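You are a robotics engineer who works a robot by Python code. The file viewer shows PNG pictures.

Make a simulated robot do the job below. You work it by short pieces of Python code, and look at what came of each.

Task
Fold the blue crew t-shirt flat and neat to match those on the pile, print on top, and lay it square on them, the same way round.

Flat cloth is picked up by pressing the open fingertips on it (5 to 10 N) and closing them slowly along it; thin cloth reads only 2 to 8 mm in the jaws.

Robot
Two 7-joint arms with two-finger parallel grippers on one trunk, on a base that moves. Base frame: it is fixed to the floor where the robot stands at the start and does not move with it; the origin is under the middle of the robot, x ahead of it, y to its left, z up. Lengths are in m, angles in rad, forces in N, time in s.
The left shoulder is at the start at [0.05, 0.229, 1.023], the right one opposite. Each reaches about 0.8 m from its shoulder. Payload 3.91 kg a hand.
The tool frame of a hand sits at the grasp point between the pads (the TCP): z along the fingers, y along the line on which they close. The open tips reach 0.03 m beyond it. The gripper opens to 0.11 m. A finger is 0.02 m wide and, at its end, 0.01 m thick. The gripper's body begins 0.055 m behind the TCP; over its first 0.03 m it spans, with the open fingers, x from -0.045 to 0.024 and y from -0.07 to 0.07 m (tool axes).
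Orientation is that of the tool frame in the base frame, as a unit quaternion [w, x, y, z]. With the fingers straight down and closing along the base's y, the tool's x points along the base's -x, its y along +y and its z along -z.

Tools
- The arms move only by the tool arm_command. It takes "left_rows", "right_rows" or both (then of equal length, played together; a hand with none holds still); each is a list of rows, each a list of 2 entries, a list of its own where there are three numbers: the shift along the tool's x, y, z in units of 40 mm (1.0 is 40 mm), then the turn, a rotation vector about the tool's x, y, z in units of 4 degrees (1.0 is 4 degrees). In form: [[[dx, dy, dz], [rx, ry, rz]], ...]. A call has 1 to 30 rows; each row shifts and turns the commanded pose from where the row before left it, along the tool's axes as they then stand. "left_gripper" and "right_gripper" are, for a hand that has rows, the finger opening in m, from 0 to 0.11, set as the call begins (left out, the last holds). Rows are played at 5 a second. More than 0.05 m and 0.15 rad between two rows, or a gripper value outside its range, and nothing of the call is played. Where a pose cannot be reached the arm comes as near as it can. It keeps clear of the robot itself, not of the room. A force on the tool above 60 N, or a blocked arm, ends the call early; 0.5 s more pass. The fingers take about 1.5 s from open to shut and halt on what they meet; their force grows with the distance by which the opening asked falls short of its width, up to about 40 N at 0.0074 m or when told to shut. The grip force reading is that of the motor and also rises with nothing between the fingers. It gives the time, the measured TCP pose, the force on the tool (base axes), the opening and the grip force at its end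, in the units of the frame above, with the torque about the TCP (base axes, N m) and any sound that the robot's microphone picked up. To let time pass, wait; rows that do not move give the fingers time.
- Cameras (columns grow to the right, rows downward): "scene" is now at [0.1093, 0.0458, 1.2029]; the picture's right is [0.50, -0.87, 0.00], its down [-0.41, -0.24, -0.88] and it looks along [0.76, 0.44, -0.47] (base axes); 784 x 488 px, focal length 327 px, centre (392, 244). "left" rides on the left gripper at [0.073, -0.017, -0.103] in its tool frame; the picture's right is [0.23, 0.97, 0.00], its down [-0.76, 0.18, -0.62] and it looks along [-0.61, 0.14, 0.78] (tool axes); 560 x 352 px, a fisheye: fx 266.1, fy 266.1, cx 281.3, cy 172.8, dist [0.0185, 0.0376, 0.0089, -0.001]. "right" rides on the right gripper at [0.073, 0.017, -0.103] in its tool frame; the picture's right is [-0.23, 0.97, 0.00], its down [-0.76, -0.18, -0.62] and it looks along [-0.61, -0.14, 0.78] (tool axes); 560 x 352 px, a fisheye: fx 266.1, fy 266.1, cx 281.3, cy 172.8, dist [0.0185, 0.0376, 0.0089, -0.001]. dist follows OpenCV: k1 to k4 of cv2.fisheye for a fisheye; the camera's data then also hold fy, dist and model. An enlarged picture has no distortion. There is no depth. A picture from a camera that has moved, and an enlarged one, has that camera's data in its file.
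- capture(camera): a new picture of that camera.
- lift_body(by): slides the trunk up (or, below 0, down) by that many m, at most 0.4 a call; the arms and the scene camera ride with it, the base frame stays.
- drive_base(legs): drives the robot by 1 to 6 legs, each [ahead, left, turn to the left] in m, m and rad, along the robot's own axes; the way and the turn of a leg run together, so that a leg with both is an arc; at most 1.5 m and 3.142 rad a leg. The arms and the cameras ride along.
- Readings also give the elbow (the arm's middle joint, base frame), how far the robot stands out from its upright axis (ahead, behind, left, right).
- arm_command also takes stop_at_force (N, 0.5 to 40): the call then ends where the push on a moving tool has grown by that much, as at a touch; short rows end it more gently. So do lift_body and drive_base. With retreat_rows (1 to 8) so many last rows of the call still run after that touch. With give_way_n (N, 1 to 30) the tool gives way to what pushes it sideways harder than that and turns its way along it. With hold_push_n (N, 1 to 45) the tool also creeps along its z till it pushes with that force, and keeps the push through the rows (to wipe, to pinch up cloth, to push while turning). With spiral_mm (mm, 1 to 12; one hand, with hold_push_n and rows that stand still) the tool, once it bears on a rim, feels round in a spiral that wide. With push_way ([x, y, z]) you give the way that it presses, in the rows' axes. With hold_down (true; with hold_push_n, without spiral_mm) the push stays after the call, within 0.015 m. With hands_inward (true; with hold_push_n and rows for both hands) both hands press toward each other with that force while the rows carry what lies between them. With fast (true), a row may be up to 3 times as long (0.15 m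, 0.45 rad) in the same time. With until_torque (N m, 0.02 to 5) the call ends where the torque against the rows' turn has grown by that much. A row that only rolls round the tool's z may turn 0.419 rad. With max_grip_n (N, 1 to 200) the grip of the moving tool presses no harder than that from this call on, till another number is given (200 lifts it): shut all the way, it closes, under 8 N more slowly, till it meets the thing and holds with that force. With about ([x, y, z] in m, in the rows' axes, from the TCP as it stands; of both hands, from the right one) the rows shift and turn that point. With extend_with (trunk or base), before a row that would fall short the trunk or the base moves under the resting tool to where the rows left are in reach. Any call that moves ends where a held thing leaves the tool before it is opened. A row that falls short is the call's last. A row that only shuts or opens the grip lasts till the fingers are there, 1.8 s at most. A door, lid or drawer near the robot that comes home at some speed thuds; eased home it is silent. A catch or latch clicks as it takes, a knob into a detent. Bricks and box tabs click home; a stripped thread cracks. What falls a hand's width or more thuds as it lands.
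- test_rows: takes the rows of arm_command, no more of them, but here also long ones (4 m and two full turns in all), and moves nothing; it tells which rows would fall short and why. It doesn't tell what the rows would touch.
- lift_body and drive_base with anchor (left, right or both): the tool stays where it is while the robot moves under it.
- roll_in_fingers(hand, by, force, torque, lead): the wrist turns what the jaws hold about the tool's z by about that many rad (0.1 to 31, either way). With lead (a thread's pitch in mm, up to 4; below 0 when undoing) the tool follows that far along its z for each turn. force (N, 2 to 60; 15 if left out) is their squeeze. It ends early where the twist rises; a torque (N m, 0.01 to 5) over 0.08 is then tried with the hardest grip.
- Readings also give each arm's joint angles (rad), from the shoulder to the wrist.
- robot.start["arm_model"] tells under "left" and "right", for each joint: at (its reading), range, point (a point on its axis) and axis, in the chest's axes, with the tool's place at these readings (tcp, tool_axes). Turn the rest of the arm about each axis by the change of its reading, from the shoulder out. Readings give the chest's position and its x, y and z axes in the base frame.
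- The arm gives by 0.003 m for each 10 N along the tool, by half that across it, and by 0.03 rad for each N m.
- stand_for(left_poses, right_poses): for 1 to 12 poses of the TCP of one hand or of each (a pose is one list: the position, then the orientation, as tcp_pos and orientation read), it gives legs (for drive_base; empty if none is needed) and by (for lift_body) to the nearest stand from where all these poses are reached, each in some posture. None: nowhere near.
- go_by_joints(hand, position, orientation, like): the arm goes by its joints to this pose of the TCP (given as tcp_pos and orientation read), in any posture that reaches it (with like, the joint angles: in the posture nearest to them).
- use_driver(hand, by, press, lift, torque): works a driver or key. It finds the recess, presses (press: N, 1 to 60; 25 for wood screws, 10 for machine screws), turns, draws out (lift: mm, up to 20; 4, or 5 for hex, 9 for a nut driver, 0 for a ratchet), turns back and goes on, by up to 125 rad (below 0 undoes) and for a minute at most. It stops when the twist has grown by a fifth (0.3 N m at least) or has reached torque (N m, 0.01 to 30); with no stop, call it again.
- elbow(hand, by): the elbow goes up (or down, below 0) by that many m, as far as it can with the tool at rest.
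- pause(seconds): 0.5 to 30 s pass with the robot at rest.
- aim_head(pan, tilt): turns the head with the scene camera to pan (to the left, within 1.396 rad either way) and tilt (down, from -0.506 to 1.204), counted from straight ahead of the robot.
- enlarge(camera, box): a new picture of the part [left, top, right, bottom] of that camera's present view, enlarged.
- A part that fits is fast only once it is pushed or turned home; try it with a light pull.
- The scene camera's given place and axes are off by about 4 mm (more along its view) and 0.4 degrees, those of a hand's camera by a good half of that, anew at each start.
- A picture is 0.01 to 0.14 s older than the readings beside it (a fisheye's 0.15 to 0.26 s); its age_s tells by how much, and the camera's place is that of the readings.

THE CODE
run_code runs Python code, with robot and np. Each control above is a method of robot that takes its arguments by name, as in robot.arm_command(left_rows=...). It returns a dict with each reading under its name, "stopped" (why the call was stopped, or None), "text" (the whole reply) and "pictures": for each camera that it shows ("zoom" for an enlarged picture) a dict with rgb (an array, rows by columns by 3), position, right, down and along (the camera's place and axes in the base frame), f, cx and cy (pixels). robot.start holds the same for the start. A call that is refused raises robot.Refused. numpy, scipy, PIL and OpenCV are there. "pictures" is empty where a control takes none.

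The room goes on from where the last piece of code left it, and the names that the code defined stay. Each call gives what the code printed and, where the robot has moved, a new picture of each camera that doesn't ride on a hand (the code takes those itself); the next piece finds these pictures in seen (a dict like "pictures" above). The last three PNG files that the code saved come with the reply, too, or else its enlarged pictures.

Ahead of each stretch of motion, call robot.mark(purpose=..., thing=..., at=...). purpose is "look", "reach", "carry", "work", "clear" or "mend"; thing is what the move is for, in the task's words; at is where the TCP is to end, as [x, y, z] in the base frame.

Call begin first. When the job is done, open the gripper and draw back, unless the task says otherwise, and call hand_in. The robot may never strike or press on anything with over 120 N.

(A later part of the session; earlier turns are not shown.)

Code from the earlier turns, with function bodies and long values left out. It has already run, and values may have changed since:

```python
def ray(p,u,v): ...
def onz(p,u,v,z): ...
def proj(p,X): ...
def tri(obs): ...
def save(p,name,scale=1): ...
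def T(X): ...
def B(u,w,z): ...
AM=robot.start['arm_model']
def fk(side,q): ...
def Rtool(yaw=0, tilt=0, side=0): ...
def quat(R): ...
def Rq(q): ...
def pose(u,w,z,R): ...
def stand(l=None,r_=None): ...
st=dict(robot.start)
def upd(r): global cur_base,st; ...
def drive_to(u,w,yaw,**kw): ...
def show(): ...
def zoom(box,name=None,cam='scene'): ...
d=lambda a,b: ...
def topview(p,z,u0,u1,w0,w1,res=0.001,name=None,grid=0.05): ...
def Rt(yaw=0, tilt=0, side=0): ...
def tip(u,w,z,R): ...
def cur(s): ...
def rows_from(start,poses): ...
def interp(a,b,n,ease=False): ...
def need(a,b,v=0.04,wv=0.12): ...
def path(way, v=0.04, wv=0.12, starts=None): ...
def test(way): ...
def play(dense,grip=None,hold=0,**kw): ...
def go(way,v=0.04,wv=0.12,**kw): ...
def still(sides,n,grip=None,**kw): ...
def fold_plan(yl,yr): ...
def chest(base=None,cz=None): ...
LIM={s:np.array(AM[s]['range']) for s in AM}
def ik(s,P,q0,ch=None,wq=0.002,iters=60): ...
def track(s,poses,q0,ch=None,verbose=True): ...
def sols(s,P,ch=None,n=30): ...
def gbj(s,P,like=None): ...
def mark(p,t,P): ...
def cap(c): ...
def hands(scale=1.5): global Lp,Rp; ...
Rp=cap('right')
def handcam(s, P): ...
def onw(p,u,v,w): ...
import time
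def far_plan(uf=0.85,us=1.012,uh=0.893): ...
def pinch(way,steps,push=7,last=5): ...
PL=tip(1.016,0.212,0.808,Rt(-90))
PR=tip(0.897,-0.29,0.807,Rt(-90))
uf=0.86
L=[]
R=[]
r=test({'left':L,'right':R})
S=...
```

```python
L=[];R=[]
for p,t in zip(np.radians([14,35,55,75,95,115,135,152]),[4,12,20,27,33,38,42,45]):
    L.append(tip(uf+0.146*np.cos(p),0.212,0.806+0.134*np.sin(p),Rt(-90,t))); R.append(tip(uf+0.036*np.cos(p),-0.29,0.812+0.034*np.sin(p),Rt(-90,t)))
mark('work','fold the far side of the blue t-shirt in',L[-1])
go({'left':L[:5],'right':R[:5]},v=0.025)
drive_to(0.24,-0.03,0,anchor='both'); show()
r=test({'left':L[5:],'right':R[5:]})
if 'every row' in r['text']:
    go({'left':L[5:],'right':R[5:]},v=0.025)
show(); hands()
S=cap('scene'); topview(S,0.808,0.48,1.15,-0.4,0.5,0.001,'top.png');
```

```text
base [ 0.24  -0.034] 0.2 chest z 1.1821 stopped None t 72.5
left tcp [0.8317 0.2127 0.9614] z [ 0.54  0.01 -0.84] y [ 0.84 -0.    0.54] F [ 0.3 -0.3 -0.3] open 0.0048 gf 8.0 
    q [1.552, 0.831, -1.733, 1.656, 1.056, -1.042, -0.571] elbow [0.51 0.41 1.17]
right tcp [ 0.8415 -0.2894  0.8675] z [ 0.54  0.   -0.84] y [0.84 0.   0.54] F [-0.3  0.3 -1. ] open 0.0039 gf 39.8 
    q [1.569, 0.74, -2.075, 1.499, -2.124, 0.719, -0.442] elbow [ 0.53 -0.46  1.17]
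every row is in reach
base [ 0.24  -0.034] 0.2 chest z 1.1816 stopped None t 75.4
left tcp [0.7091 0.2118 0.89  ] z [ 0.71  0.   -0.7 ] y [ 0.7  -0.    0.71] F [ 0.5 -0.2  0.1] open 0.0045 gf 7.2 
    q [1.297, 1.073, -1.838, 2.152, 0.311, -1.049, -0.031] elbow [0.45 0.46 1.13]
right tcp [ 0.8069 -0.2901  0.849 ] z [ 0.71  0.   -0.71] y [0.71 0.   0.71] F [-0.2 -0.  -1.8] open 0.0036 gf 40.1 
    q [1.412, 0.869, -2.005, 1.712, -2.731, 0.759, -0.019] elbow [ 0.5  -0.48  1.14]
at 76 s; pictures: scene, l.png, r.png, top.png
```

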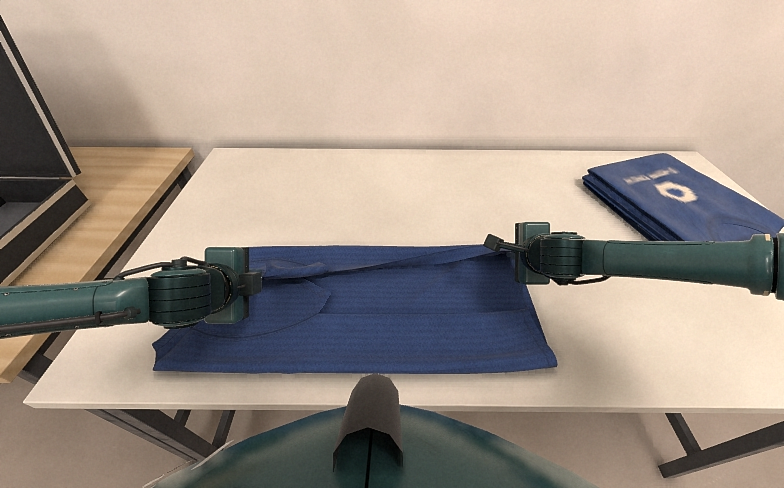

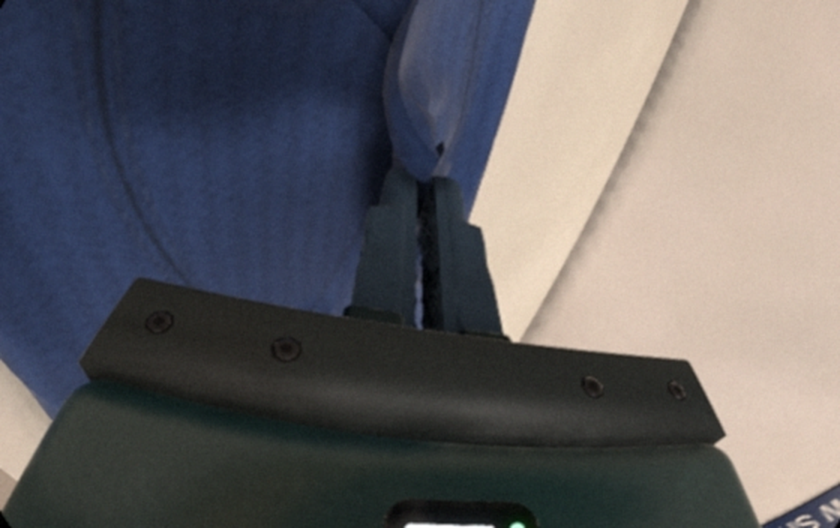

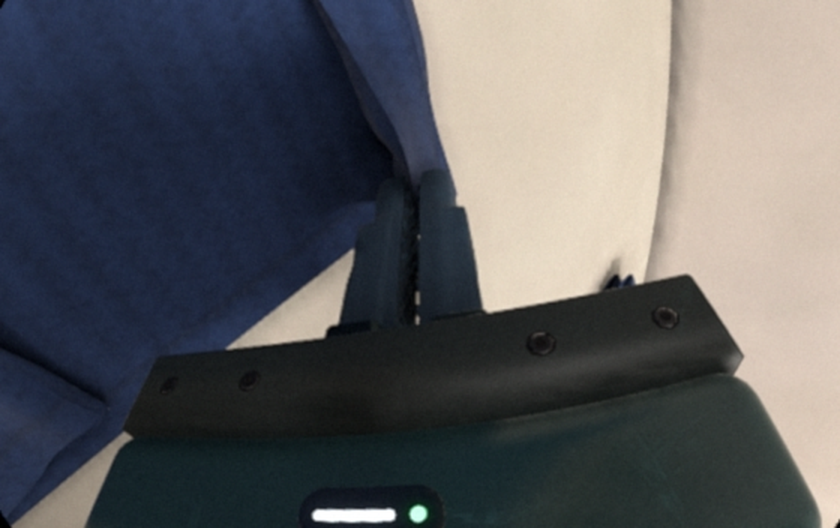

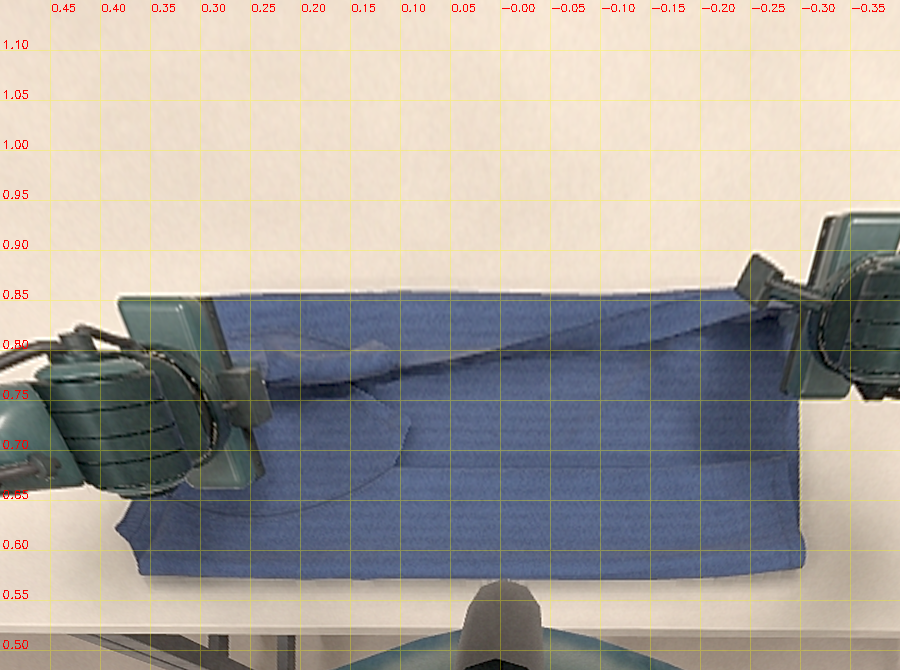

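```python
L=[tip(0.714,0.212,0.84,Rt(-90,45))]; R=[tip(0.821,-0.29,0.831,Rt(-90,45))]
mark('work','fold the far side of the blue t-shirt in',L[-1])
go({'left':L,'right':R},v=0.015)
mark('clear','blue t-shirt',L[-1])
still(['left','right'],2,grip={'left':0.05,'right':0.045})
L=[tip(0.70,0.208,0.85,Rt(-90,30))]; R=[tip(0.805,-0.288,0.842,Rt(-90,30))]
go({'left':L,'right':R},v=0.012)
L=[tip(0.712,0.2,0.838,Rt(-90,-6))]; R=[tip(0.808,-0.284,0.838,Rt(-90,-6))]
go({'left':L,'right':R},v=0.012,grip={'left':0.10,'right':0.09})
show(); hands()
Zc=zoom([130,200,590,410]); topview(Zc,0.813,0.52,0.92,-0.35,0.42,0.0007,'top.png');
```

```text
base [ 0.24  -0.034] 0.2 chest z 1.181 stopped None t 81.0
left tcp [0.7147 0.2004 0.8674] z [-0.11  0.   -0.99] y [ 0.99  0.   -0.11] F [-0.1  0.2 -0.2] open 0.0997 gf 0.0 
    q [1.449, 0.754, -1.791, 1.56, 1.562, -1.342, -0.763] elbow [0.53 0.4  1.15]
right tcp [ 0.811  -0.2848  0.8683] z [-0.1   0.   -0.99] y [ 0.99  0.   -0.1 ] F [0.4 0.5 0.2] open 0.0896 gf 0.0 
    q [1.531, 0.515, -1.967, 1.014, -1.325, 1.292, -1.114] elbow [ 0.57 -0.4   1.16]
at 81 s; pictures: scene, l.png, r.png, top.png
```

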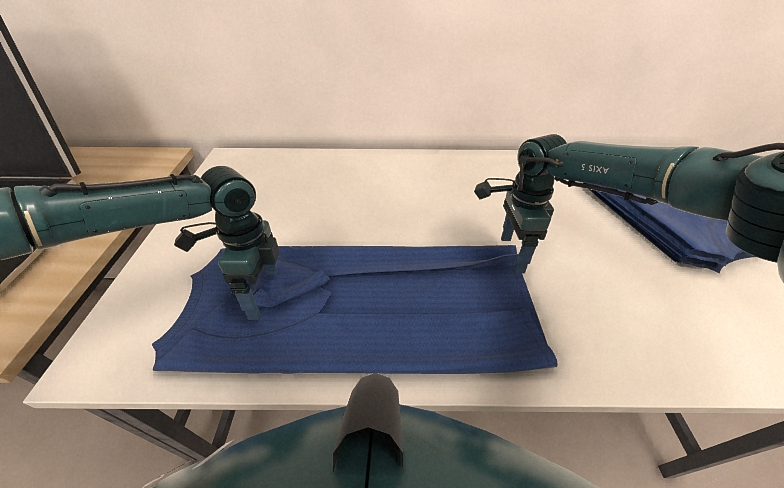

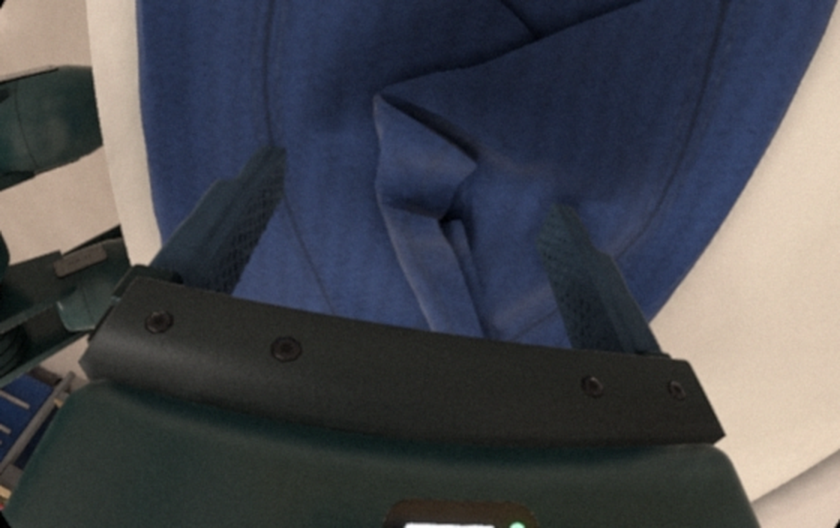

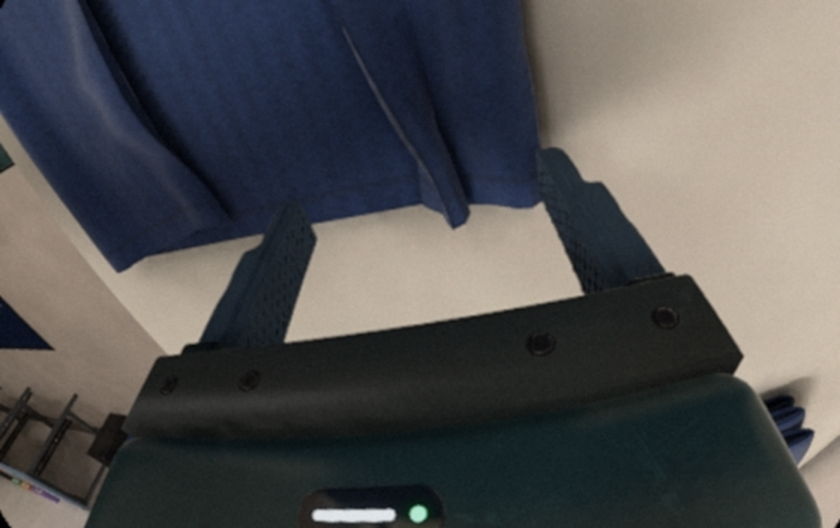

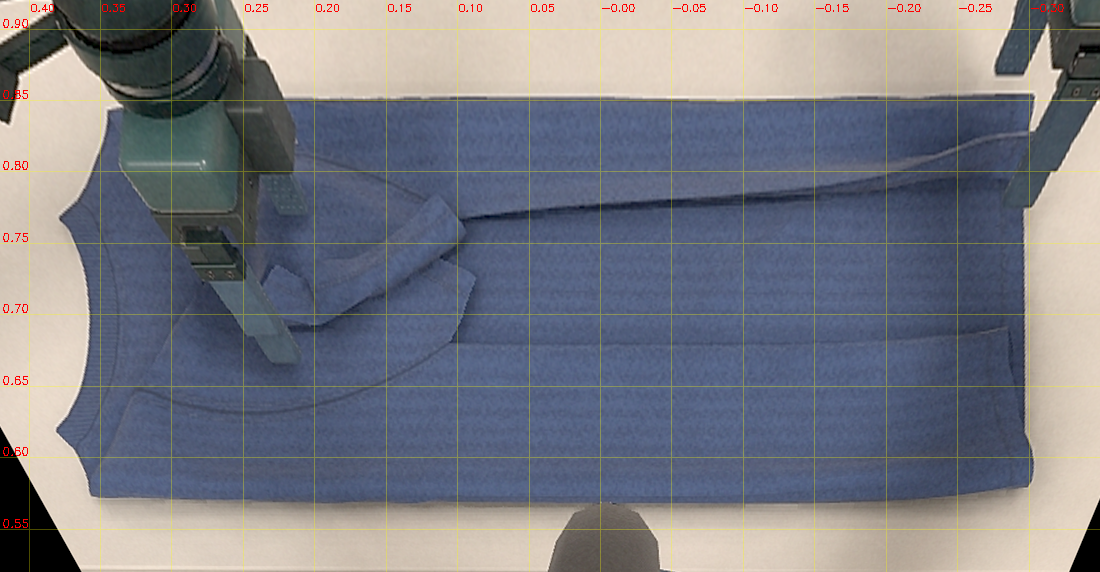

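```python
Q=Rt(-90,-6)
L=[tip(0.708,0.204,0.824,Q),tip(0.66,0.204,0.822,Q),tip(0.60,0.208,0.821,Q),tip(0.575,0.21,0.828,Q)]
R=[tip(0.795,-0.282,0.827,Q),tip(0.772,-0.282,0.821,Q),tip(0.743,-0.282,0.820,Q),tip(0.725,-0.282,0.832,Q)]
mark('work','smooth the turned-back edges of the blue t-shirt',L[-1])
go({'left':L,'right':R},v=0.01)
show(); hands()
Zc=zoom([130,200,590,410]); topview(Zc,0.813,0.52,0.92,-0.35,0.42,0.0007,'top.png');
```

```text
base [ 0.24  -0.034] 0.2 chest z 1.1829 stopped None t 84.8
left tcp [0.5782 0.2106 0.8575] z [-0.1   0.   -0.99] y [ 0.99 -0.   -0.1 ] F [ 0.4  0.2 -0.3] open 0.0997 gf 0.0 
    q [1.401, 1.042, -1.862, 2.108, 1.354, -1.295, -0.476] elbow [0.46 0.46 1.15]
right tcp [ 0.7283 -0.2815  0.8617] z [-0.1   0.   -0.99] y [ 0.99  0.   -0.1 ] F [0.3 0.5 0. ] open 0.0896 gf 0.1 
    q [1.604, 0.724, -2.053, 1.494, -1.428, 1.189, -0.85] elbow [ 0.54 -0.45  1.18]
at 85 s; pictures: scene, l.png, r.png, top.png
```

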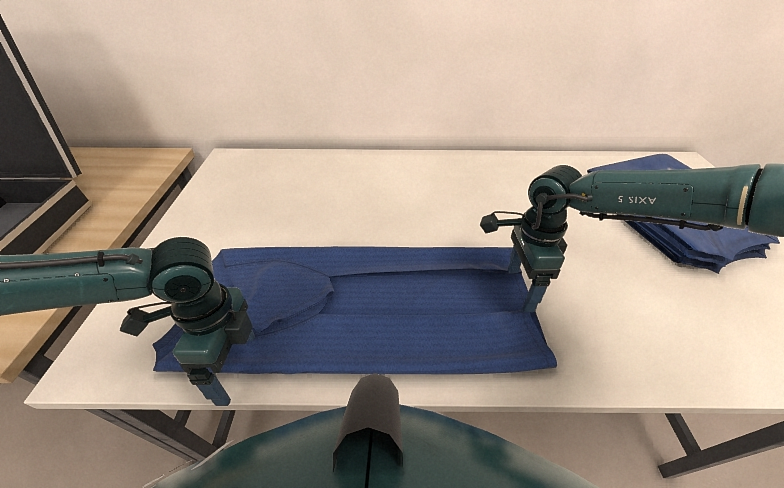

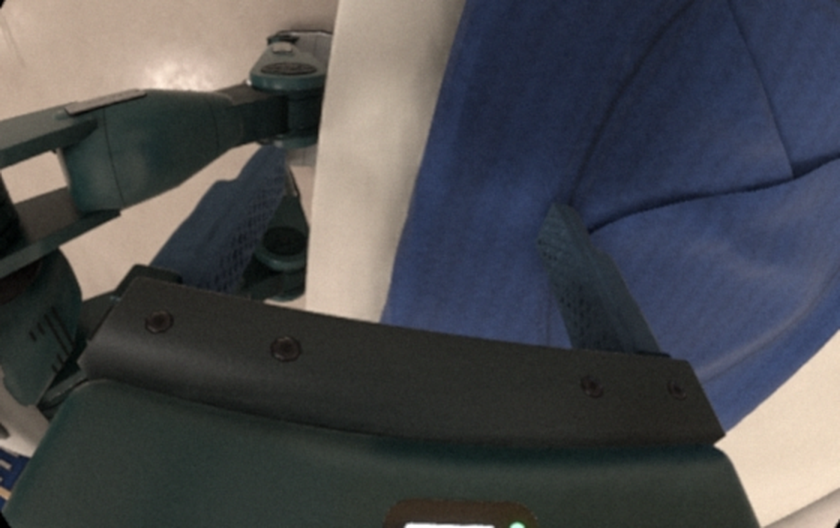

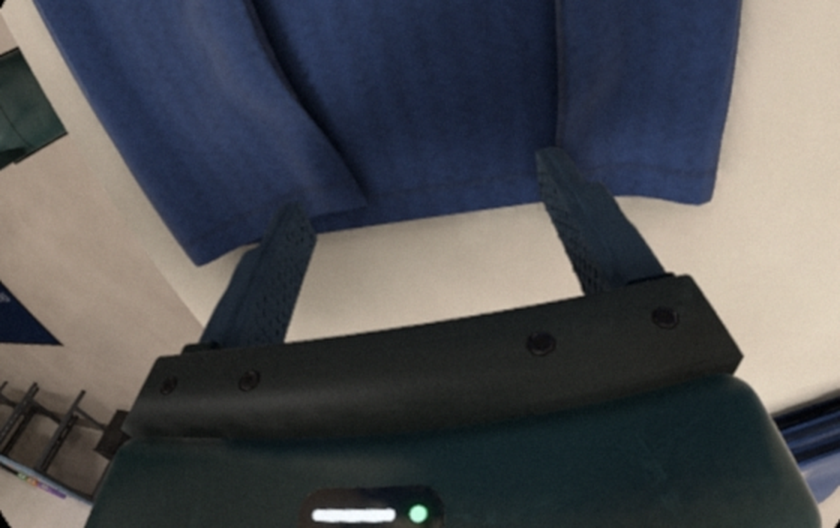

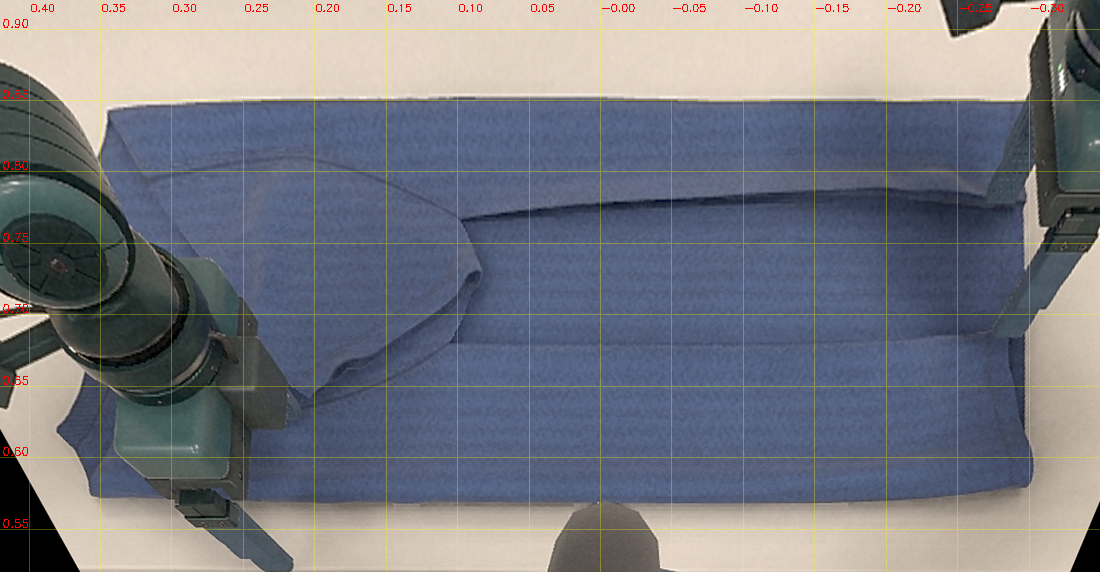

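```python
zoom([230,235,370,345],'z1.png'); zoom([390,230,540,324],'z2.png')
p=robot.enlarge(camera='right',box=[250,0,520,170])['pictures']['zoom']; save((255*(p['rgb']/255.)**0.6).astype(np.uint8),'z3.png')
```

```text
at 85 s; pictures: z1.png, z2.png, z3.png
```

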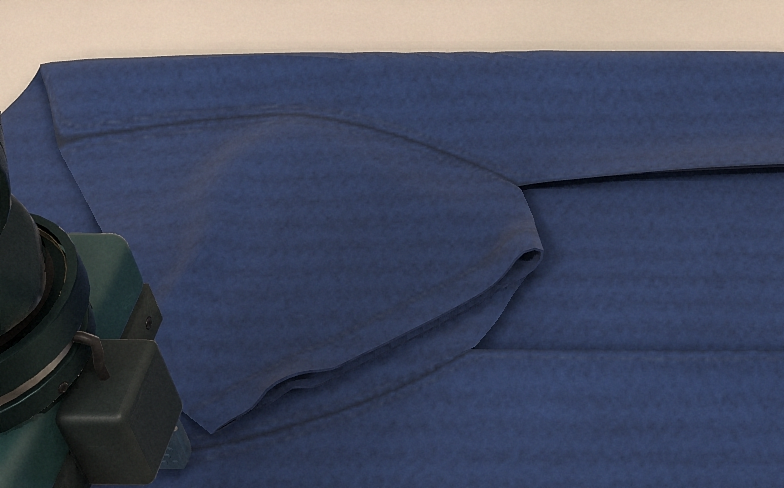

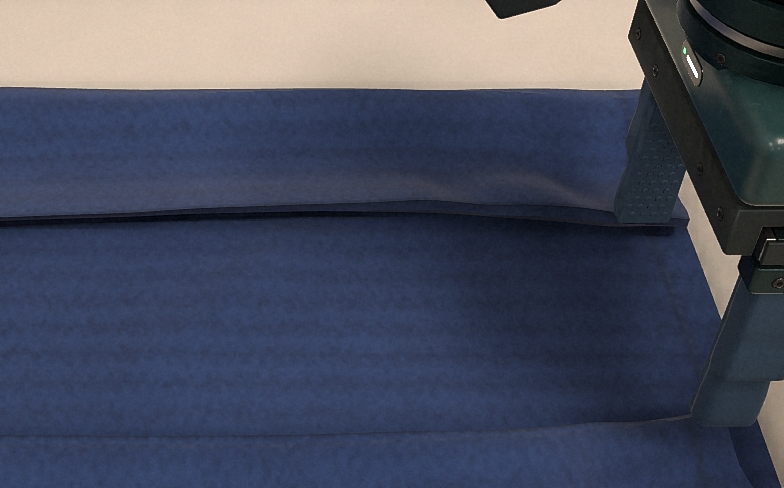

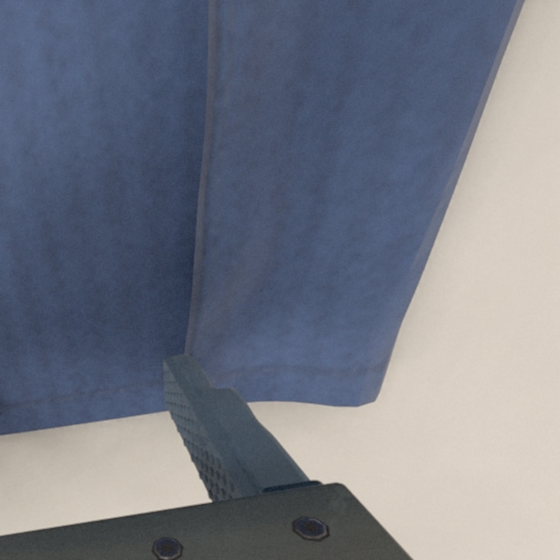

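```python
def spheres(s,q,ch):
    c,Rc=ch; x,R,pp,aa=fk(s,q); out=[]
    for t in np.linspace(0.2,1,5): out.append((pp[1]+(pp[3]-pp[1])*t,0.06))
    for t in np.linspace(0.15,1,7): out.append((pp[3]+(pp[5]-pp[3])*t,0.048))
    for l,r_ in [((0,0,-0.14),0.045),((-0.01,0.04,-0.085),0.038),((-0.01,-0.04,-0.085),0.038),((0.085,0.017*(1 if s=='right' else -1),-0.115),0.03),((0,0,0),0.02)]:
        out.append((x+R@np.array(l),r_))
    return np.array([c+Rc@o[0] for o in out]),np.array([o[1] for o in out])
def dual(pl,ch,q0=None,verbose=False):
    q={s:(q0[s] if q0 else st[s+'_joint angles']) for s in pl}; we=0;mm=9;cl=9
    for i in range(len(pl['left'])):
        info=[]
        for s in pl:
            q[s],e,m,el=ik(s,pl[s][i],q[s],ch,iters=30); we=max(we,e); mm=min(mm,m); info.append((q[s].round(2),round(e,3),el.round(2)))
        a,ra=spheres('left',q['left'],ch); b,rb=spheres('right',q['right'],ch)
        d=(np.linalg.norm(a[:,None]-b[None],axis=2)-ra[:,None]-rb[None]).min(); cl=min(cl,d)
        if verbose: print(i,*info[0],'|',*info[1],'clear %.3f'%d)
    return round(we,3),round(mm,2),round(cl,3),q
def both(w,z,side,un=0.612,uf_=0.80): return tip(un,w,z,Rt(0,0,side)),tip(uf_,w,z,Rt(0,0,side))
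def mk(lst): 
    ps=[both(*a) for a in lst]; return {'left':[p[0] for p in ps],'right':[p[1] for p in ps]}
A=mk([(0.3175,0.85,0),(0.3175,0.808,0),(0.295,0.87,15),(0.27,0.92,35)])
Bp=mk([(0.27,0.92,35),(0.2,1.0,38),(0.05,1.06,40),(-0.06,1.02,40),(-0.13,0.95,38),(-0.205,0.85,35),(-0.23,0.84,0),(-0.33,0.835,0)])
for b in [(0.31,0.06,30),(0.31,0.10,25),(0.33,0.08,20),(0.28,0.10,35)]:
    print('A',b,dual(A,chest(b))[:3])
qa=dual(A,chest((0.31,0.10,25)))[3]
for b in [(0.32,-0.2,30),(0.33,-0.15,30),(0.35,-0.15,25),(0.35,-0.18,30),(0.35,-0.2,35),(0.35,-0.15,15)]:
    print('B',b,dual(Bp,chest(b),qa)[:3])
```

```text
A (0.31, 0.06, 30) (np.float64(0.0), np.float64(0.32), np.float64(0.032))
A (0.31, 0.1, 25) (np.float64(0.0), np.float64(0.28), np.float64(0.032))
A (0.33, 0.08, 20) (np.float64(0.0), np.float64(0.26), np.float64(0.032))
A (0.28, 0.1, 35) (np.float64(0.0), np.float64(0.11), np.float64(0.032))
B (0.32, -0.2, 30) (np.float64(0.868), np.float64(0.0), np.float64(0.026))
B (0.33, -0.15, 30) (np.float64(0.196), np.float64(0.0), np.float64(-0.003))
B (0.35, -0.15, 25) (np.float64(0.153), np.float64(0.0), np.float64(-0.009))
B (0.35, -0.18, 30) (np.float64(0.134), np.float64(0.0), np.float64(-0.008))
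B (0.35, -0.2, 35) (np.float64(0.134), np.float64(0.0), np.float64(-0.0))
B (0.35, -0.15, 15) (np.float64(0.106), np.float64(0.0), np.float64(-0.019))
at 85 s; pictures: none, as the robot has not moved
```

```python
dual(A,chest((0.31,0.08,25)),verbose=True)
dual(Bp,chest((0.35,-0.18,30)),qa,verbose=True);
```

```text
0 [ 1.35  0.56 -1.7   1.97  1.3  -1.42  1.  ] 0.0 [0.44 0.56 1.12] | [ 1.44  0.02 -1.76  0.96 -1.56  1.34 -1.76] 0.0 [0.73 0.03 1.14] clear 0.032
1 [ 1.24  0.55 -1.7   1.91  1.2  -1.39  0.97] 0.0 [0.43 0.55 1.09] | [ 1.34 -0.01 -1.72  0.87 -1.66  1.31 -1.8 ] 0.0 [0.72 0.04 1.11] clear 0.032
2 [ 1.51  0.31 -1.84  1.96  1.32 -1.58  1.24] 0.0 [0.5  0.51 1.16] | [ 1.39  0.33 -1.63  1.36 -1.69  1.16 -1.67] 0.0 [ 0.75 -0.06  1.13] clear 0.032
3 [ 1.78 -0.06 -2.01  1.85  1.57 -1.69  1.43] 0.0 [0.55 0.4  1.24] | [ 1.32  0.64 -1.5   1.68 -1.71  0.91 -1.69] 0.0 [ 0.75 -0.15  1.12] clear 0.032
0 [ 1.74  0.69 -2.05  2.02  1.11 -1.64  0.86] 0.0 [0.4  0.33 1.22] | [ 1.38 -0.14 -1.5   0.75 -1.66  0.9  -1.77] 0.0 [ 0.73 -0.15  1.13] clear 0.032
1 [ 2.    0.47 -2.05  2.12  1.42 -1.72  1.04] 0.0 [0.44 0.28 1.29] | [ 1.51  0.2  -1.5   1.3  -1.68  0.94 -1.51] 0.0 [ 0.79 -0.24  1.16] clear 0.032
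2 [ 2.24 -0.   -1.92  2.    1.89 -1.71  1.26] 0.0 [0.5  0.15 1.37] | [ 1.57  0.7  -1.42  1.87 -1.62  1.02 -1.43] 0.0 [ 0.82 -0.39  1.19] clear 0.032
3 [ 2.13 -0.35 -1.84  1.79  1.95 -1.74  1.43] 0.0 [0.55 0.06 1.33] | [ 1.43  1.08 -1.38  2.13 -1.6   0.96 -1.57] 0.0 [ 0.78 -0.5   1.16] clear 0.032
4 [ 1.69 -0.4  -1.81  1.59  1.67 -1.94  1.56] 0.058 [0.59 0.06 1.21] | [ 1.2   1.3  -1.38  2.21 -1.63  0.84 -1.76] 0.0 [ 0.74 -0.56  1.15] clear 0.001
5 [ 1.11 -0.4  -1.88  1.3   1.17 -2.01  1.49] 0.134 [0.56 0.05 1.05] | [ 0.91  1.43 -1.42  2.13 -1.65  0.62 -2.04] 0.0 [ 0.7  -0.59  1.15] clear -0.008
6 [ 1.16 -0.34 -1.74  1.63  1.19 -1.57  1.48] 0.0 [0.57 0.07 1.07] | [ 1.11  1.14 -1.47  2.09 -1.9   1.39 -1.64] 0.0 [ 0.76 -0.52  1.12] clear 0.032
7 [ 0.87 -0.4  -1.67  1.33  0.94 -1.73  1.4 ] 0.133 [0.53 0.03 1.  ] | [ 0.98  1.46 -1.43  2.17 -1.88  1.25 -1.86] 0.0 [ 0.7  -0.6   1.16] clear 0.017
at 85 s; pictures: none, as the robot has not moved
```

```python
_M={s:(np.array(AM[s]['axis'])/np.linalg.norm(AM[s]['axis'],axis=1)[:,None],np.array(AM[s]['point']),np.array(AM[s]['at']),np.array(AM[s]['tcp']),np.array(AM[s]['tool_axes']).T) for s in AM}
_K={s:[np.array([[0,-a[2],a[1]],[a[2],0,-a[0]],[-a[1],a[0],0]]) for a in _M[s][0]] for s in AM}
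_K2={s:[k@k for k in _K[s]] for s in AM}; I3=np.eye(3)
import math
def fk(s,q):
    ax,pt,at,tcp,ta=_M[s]; R=I3; t=np.zeros(3); pts=np.empty((7,3));axs=np.empty((7,3))
    for i in range(7):
        pts[i]=R@pt[i]+t; axs[i]=R@ax[i]; a=q[i]-at[i]
        R=R@(I3+math.sin(a)*_K[s][i]+(1-math.cos(a))*_K2[s][i]); t=pts[i]-R@pt[i]
    return R@tcp+t,R@ta,pts,axs
def rv(M):
    v=np.array([M[2,1]-M[1,2],M[0,2]-M[2,0],M[1,0]-M[0,1]])/2; n=math.sqrt(v@v); c=(M[0,0]+M[1,1]+M[2,2]-1)/2
    return v*(math.atan2(n,c)/n) if n>1e-9 else v
def ik(s,P,q0,ch=None,wq=0,iters=60):
    c,Rc=ch or chest(); p=Rc.T@(P[0]-c); R=Rc.T@P[1]; q=np.array(q0,float); lo,hi=LIM[s].T; mid=(lo+hi)/2; half=(hi-lo)/2
    for it in range(iters):
        x,Rx,pp,aa=fk(s,q); d=x-pp
        e=np.concatenate([p-x,0.3*rv(R@Rx.T)])
        J=np.vstack([aa[:,1]*d[:,2]-aa[:,2]*d[:,1],aa[:,2]*d[:,0]-aa[:,0]*d[:,2],aa[:,0]*d[:,1]-aa[:,1]*d[:,0],0.3*aa.T])
        g=-((q-mid)/half)**5*0.15*(it<iters-6)
        for k in range(2):
            dq=J.T@np.linalg.solve(J@J.T+1e-4*np.eye(6),e-J@g)+g
            bad=((q<=lo+1e-6)&(dq<0))|((q>=hi-1e-6)&(dq>0))
            if not bad.any(): break
            J=J*~bad; g=g*~bad
        dq*=min(1,0.3/max(1e-9,np.abs(dq).max())); q=np.clip(q+dq,lo,hi)
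    x,Rx,pp,aa=fk(s,q)
    return q,np.linalg.norm(np.r_[p-x,0.3*rv(R@Rx.T)]),np.min(np.minimum(q-lo,hi-q)),T(c+Rc@pp[3])
def swap(pl): return {'left':pl['right'],'right':pl['left']}
Bp=mk([(0.23,0.96,40),(0.05,1.06,40),(-0.13,0.95,35),(-0.205,0.85,30)])
qn={'left':[1.4,0.6,-1.7,1.7,1.4,-1.4,1.0],'right':[1.4,0.6,-1.7,1.7,-1.5,1.3,-1.5]}
t0=time.time(); res=[]
for nm,pl_,yaws in (('Lnear',Bp,(0,10,20,30)),('Lfar',swap(Bp),(-35,-25,-15,-5))):
  for ua in (0.26,0.31,0.36):
    for wa in (-0.35,-0.28,-0.21,-0.14,-0.07,0.0,0.07):
      for yw in yaws:
        e,m,c,_=dual(pl_,chest((ua,wa,yw)),qn)
        if e<0.002: res.append((nm,ua,wa,yw,float(m),float(c)))
print(time.time()-t0)
for r_ in sorted(res,key=lambda a:-min(a[4],a[5]*8))[:25]: print(r_)
```

```text
6.364655017852783
('Lnear', 0.36, -0.21, 20, 0.0, 0.032)
at 85 s; pictures: none, as the robot has not moved
```

```python
def both(w,z,side,un=0.625,uf_=0.79): return tip(un,w,z,Rt(0,0,side)),tip(uf_,w,z,Rt(180,0,side))
A=mk([(0.312,0.85,0),(0.312,0.808,0),(0.295,0.87,12),(0.26,0.94,25),(0.19,1.01,32)])
Bp=mk([(-0.085,1.01,32),(-0.15,0.94,32),(-0.205,0.85,30)])
Sw=mk([(-0.22,0.84,0),(-0.32,0.835,-6)])
qn={'left':[1.4,0.6,-1.7,1.7,1.4,-1.4,1.0],'right':[1.4,0.3,-1.7,1.2,-1.5,1.3,1.0]}
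for b in [(0.33,0.04,25),(0.33,0.02,30),(0.34,0.0,30),(0.35,0.0,25),(0.33,0.06,20),(0.35,0.04,15),(0.31,0.04,30)]:
    b2=(b[0],b[1]-0.275,b[2])
    print(b,[np.round(x[:3],3) for x in (dual(A,chest(b),qn),dual(Bp,chest(b2),qn),dual(Sw,chest(b2),qn))])
```

```text
(0.33, 0.04, 25) [array([0.   , 0.28 , 0.064]), array([0.   , 0.   , 0.064]), array([0.   , 0.08 , 0.067])]
(0.33, 0.02, 30) [array([0.   , 0.27 , 0.066]), array([0.001, 0.   , 0.067]), array([0.   , 0.06 , 0.069])]
(0.34, 0.0, 30) [array([0.   , 0.25 , 0.064]), array([0.   , 0.   , 0.069]), array([0.   , 0.13 , 0.069])]
(0.35, 0.0, 25) [array([0.  , 0.07, 0.06]), array([0.   , 0.06 , 0.069]), array([0.   , 0.21 , 0.069])]
(0.33, 0.06, 20) [array([0.   , 0.21 , 0.062]), array([0.   , 0.   , 0.061]), array([0.   , 0.09 , 0.064])]
(0.35, 0.04, 15) [array([0.006, 0.   , 0.057]), array([0.   , 0.09 , 0.063]), array([0.   , 0.23 , 0.066])]
(0.31, 0.04, 30) [array([0.   , 0.2  , 0.065]), array([0.027, 0.   , 0.067]), array([0.003, 0.   , 0.067])]
at 85 s; pictures: none, as the robot has not moved
```

```python
PL,PR=both(0.312,0.85,0)
mark('reach','shoulders of the blue t-shirt',PL)
go({'left':[tip(0.575,0.21,0.85,Rt(-88,-4)),tip(0.60,0.15,0.90,Rt(-50))],'right':[tip(0.726,-0.28,0.855,Rt(-92,-4)),tip(0.74,-0.17,0.90,Rt(-135))]},v=0.035,wv=0.14)
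drive_to(0.34,0.02,22)
upd(robot.aim_head(pan=-0.1,tilt=0.85))
r=test({'left':[PL],'right':[PR]})
if 'every row' in r['text']: go({'left':[PL],'right':[PR]},v=0.035,wv=0.14,grip={'left':0.06,'right':0.06})
show(); hands()
S=cap('scene'); topview(S,0.81,0.48,1.0,-0.4,0.5,0.001,'top.png');
```

```text
every row is in reach
base [0.344 0.023] 22.0 chest z 1.182 stopped None t 91.8
left tcp [0.6246 0.3114 0.8798] z [-0. -0. -1.] y [ 0.  1. -0.] F [ 0.3 -0.   0.1] open 0.0599 gf 0.0 
    q [1.379, 0.803, -1.737, 2.066, 1.306, -1.37, 0.911] elbow [0.43 0.53 1.13]
right tcp [0.7895 0.3119 0.8797] z [-0.  0. -1.] y [-0. -1. -0.] F [-0.2  0.4 -0.1] open 0.0594 gf 0.1 
    q [1.499, -0.279, -1.976, 0.7, -1.311, 1.272, 1.342] elbow [0.71 0.03 1.15]
at 92 s; pictures: scene, l.png, r.png, top.png
```

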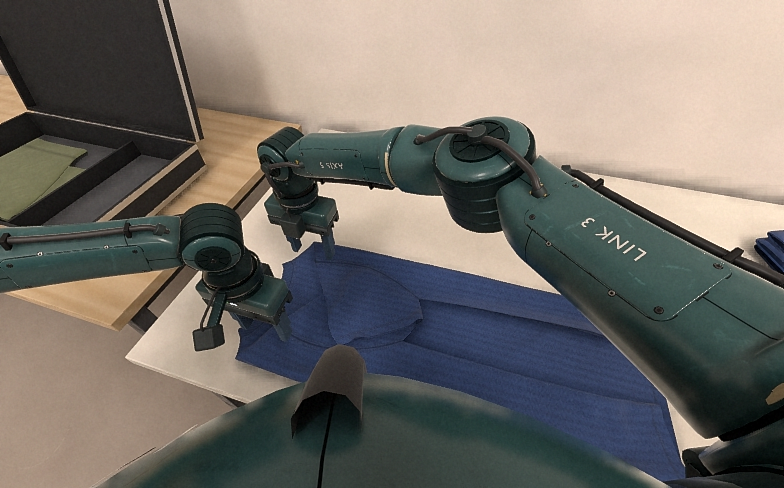

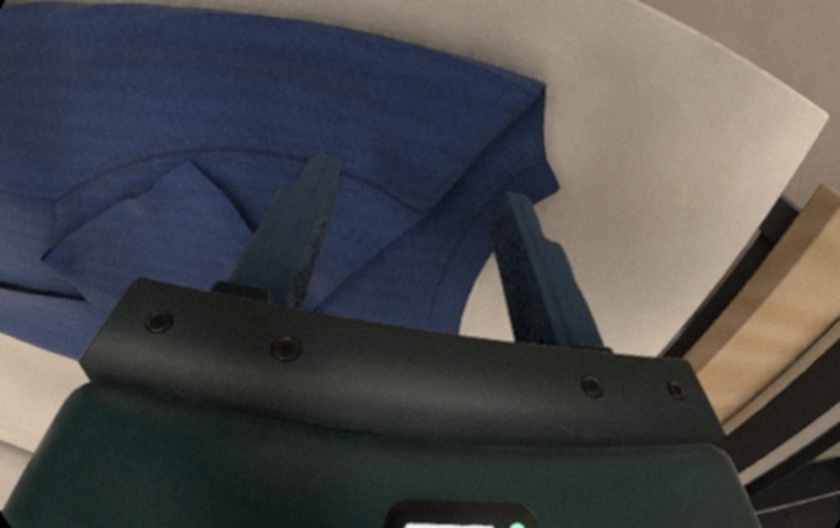

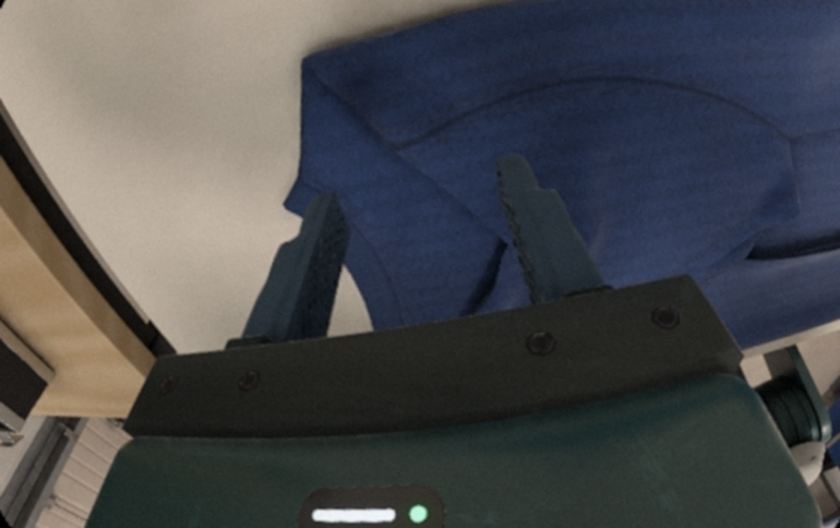

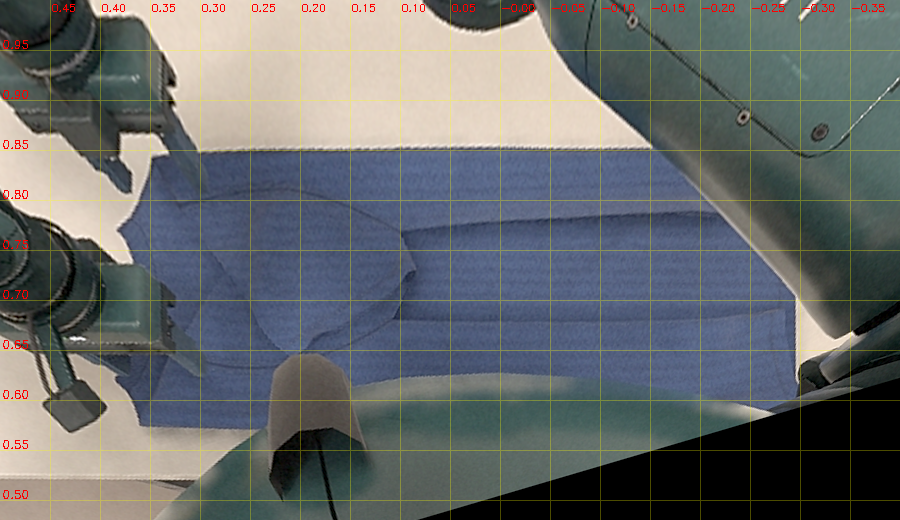

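```python
a=topview(Lp,0.808,0.55,0.88,0.18,0.42,0.0005); b=topview(Rp,0.808,0.55,0.88,0.18,0.42,0.0005)
save(np.hstack([a,b]),'top.png')
A=mk([(0.312,0.808,0),(0.295,0.87,12),(0.26,0.94,25),(0.19,1.01,32)])
test(A);
```

```text
every row is in reach
at 92 s; pictures: scene, top.png
```

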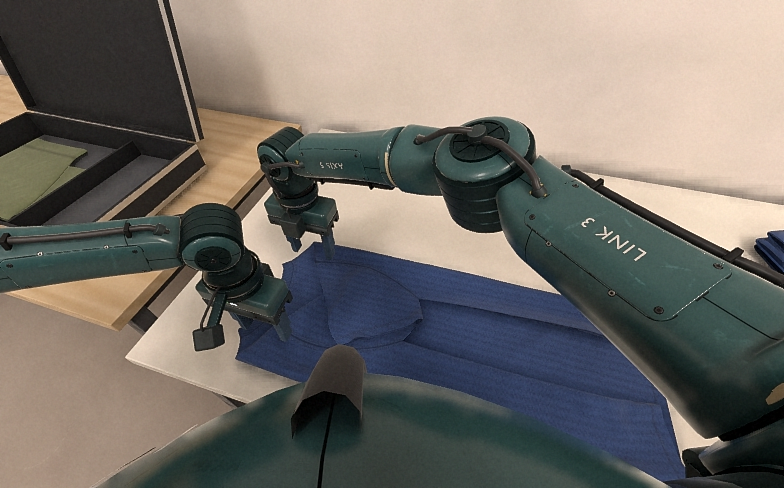

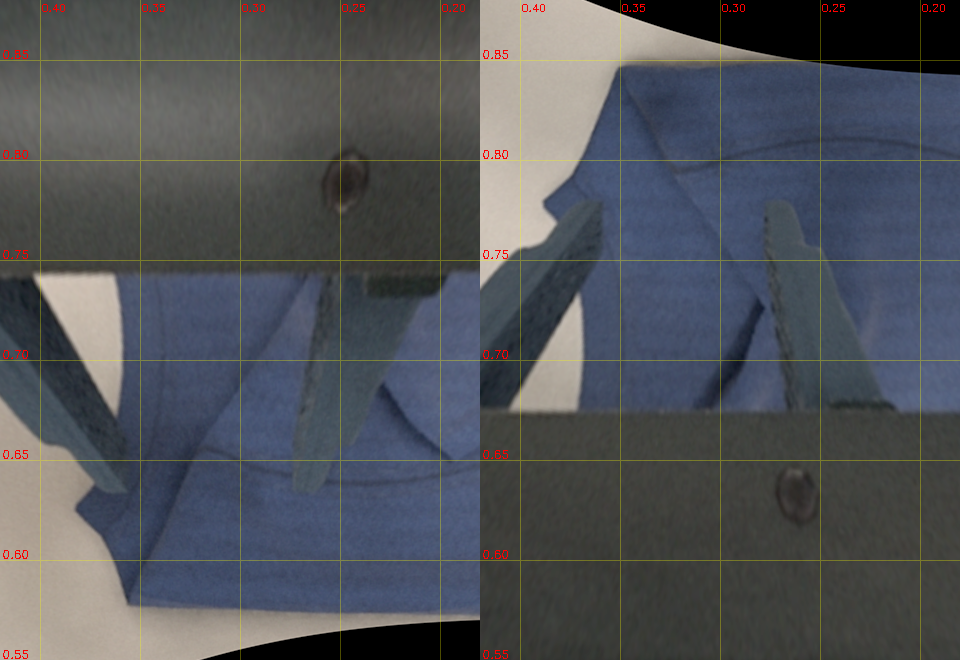

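```python
def both(w,z,side,un=0.615,uf_=0.803): return tip(un,w,z,Rt(0,0,side)),tip(uf_,w,z,Rt(180,0,side))
A=mk([(0.294,0.83,0),(0.294,0.811,0)])
mark('reach','shoulders of the blue t-shirt',A['left'][-1])
go(A,v=0.012,grip={'left':0.053,'right':0.053})
still(['left','right'],5,hold_push_n=8); show()
for g in (0.038,0.024): still(['left','right'],1,grip={'left':g,'right':g},hold_push_n=8)
show(); hands()
```

```text
base [0.344 0.023] 22.0 chest z 1.1812 stopped None t 94.2
left tcp [0.6153 0.2947 0.8368] z [ 0. -0. -1.] y [-0.01  1.   -0.  ] F [-1.   1.3  8.7] open 0.0529 gf 0.0 
    q [1.302, 0.752, -1.803, 2.046, 1.194, -1.3, 0.986] elbow [0.44 0.52 1.11]
right tcp [0.8034 0.2941 0.8345] z [ 0.01 -0.   -1.  ] y [ 0.01 -1.    0.  ] F [-0.5 -1.   9.1] open 0.0535 gf 0.1 
    q [1.412, -0.26, -2.014, 0.654, -1.349, 1.206, 1.293] elbow [0.71 0.03 1.13]
base [0.344 0.023] 22.0 chest z 1.1809 stopped None t 96.1
left tcp [0.6162 0.2939 0.8371] z [ 0.01  0.   -1.  ] y [0. 1. 0.] F [ 0.4 -0.7  7.5] open 0.0235 gf 2.5 
    q [1.302, 0.75, -1.803, 2.047, 1.19, -1.3, 0.984] elbow [0.44 0.52 1.11]
right tcp [0.8037 0.2946 0.8347] z [ 0.01 -0.01 -1.  ] y [ 0.01 -1.    0.01] F [-0.3 -0.9  8.2] open 0.0232 gf 2.0 
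    q [1.41, -0.267, -2.011, 0.639, -1.346, 1.215, 1.281] elbow [0.71 0.03 1.12]
at 96 s; pictures: scene, l.png, r.png
```

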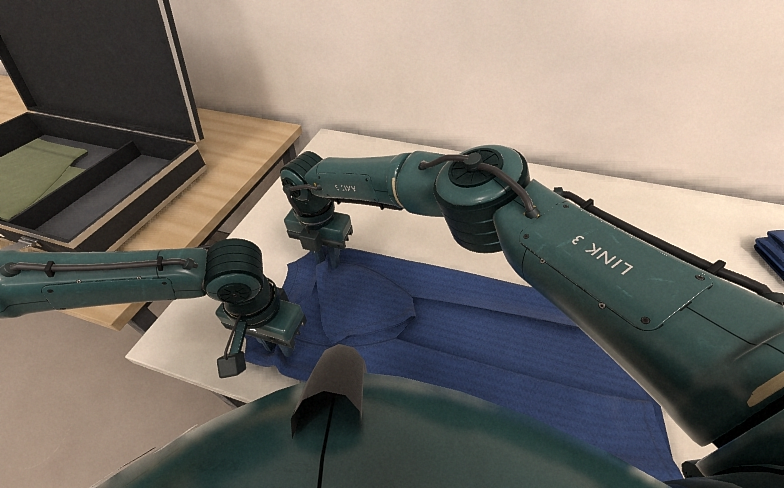

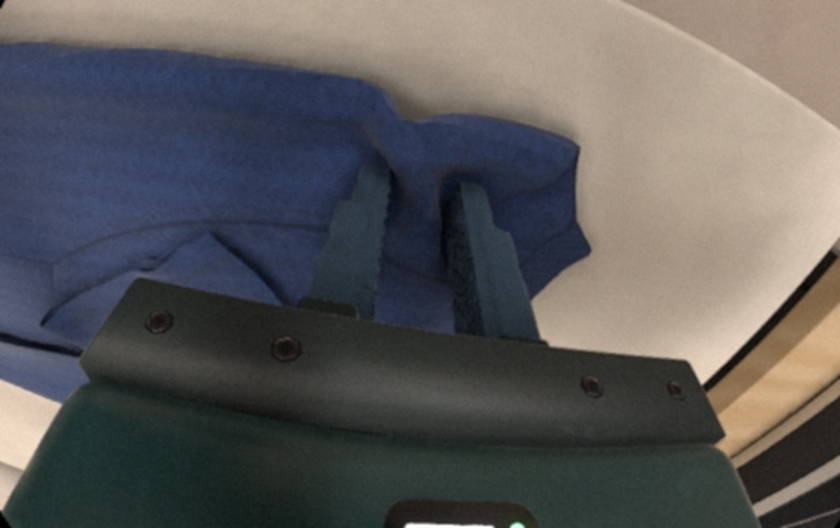

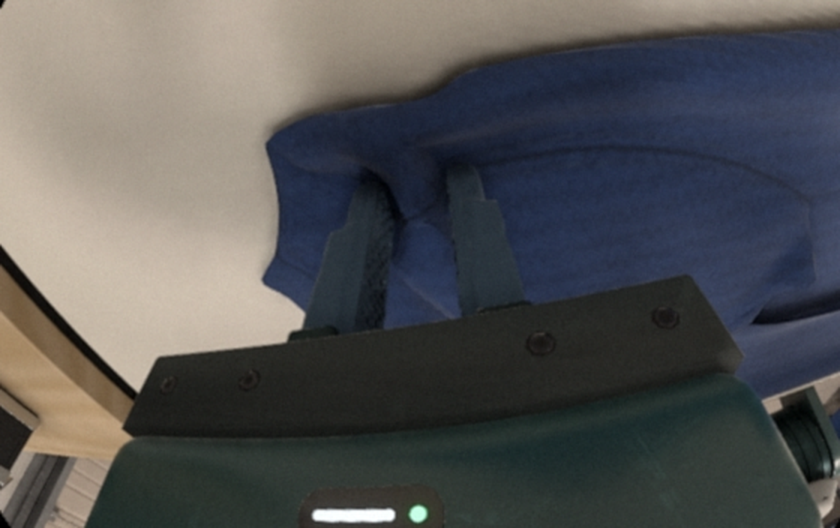

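```python
still(['left','right'],3,grip={'left':0.0,'right':0.0},hold_push_n=6)
show(); hands()
S=cap('scene'); topview(S,0.806,0.48,1.0,-0.4,0.5,0.001,'top.png');
```

```text
base [0.344 0.023] 22.0 chest z 1.1809 stopped None t 97.6
left tcp [0.616  0.2935 0.8375] z [ 0.01 -0.   -1.  ] y [-0.  1. -0.] F [ 1.8 -0.9  5.7] open 0.0064 gf 26.9 
    q [1.302, 0.754, -1.799, 2.053, 1.185, -1.299, 0.99] elbow [0.44 0.52 1.11]
right tcp [0.8034 0.2939 0.8353] z [ 0.01  0.   -1.  ] y [ 0.01 -1.   -0.  ] F [-0.9 -0.7  5.8] open 0.0064 gf 26.5 
    q [1.417, -0.253, -2.011, 0.667, -1.347, 1.204, 1.297] elbow [0.71 0.03 1.13]
at 98 s; pictures: scene, l.png, r.png, top.png
```

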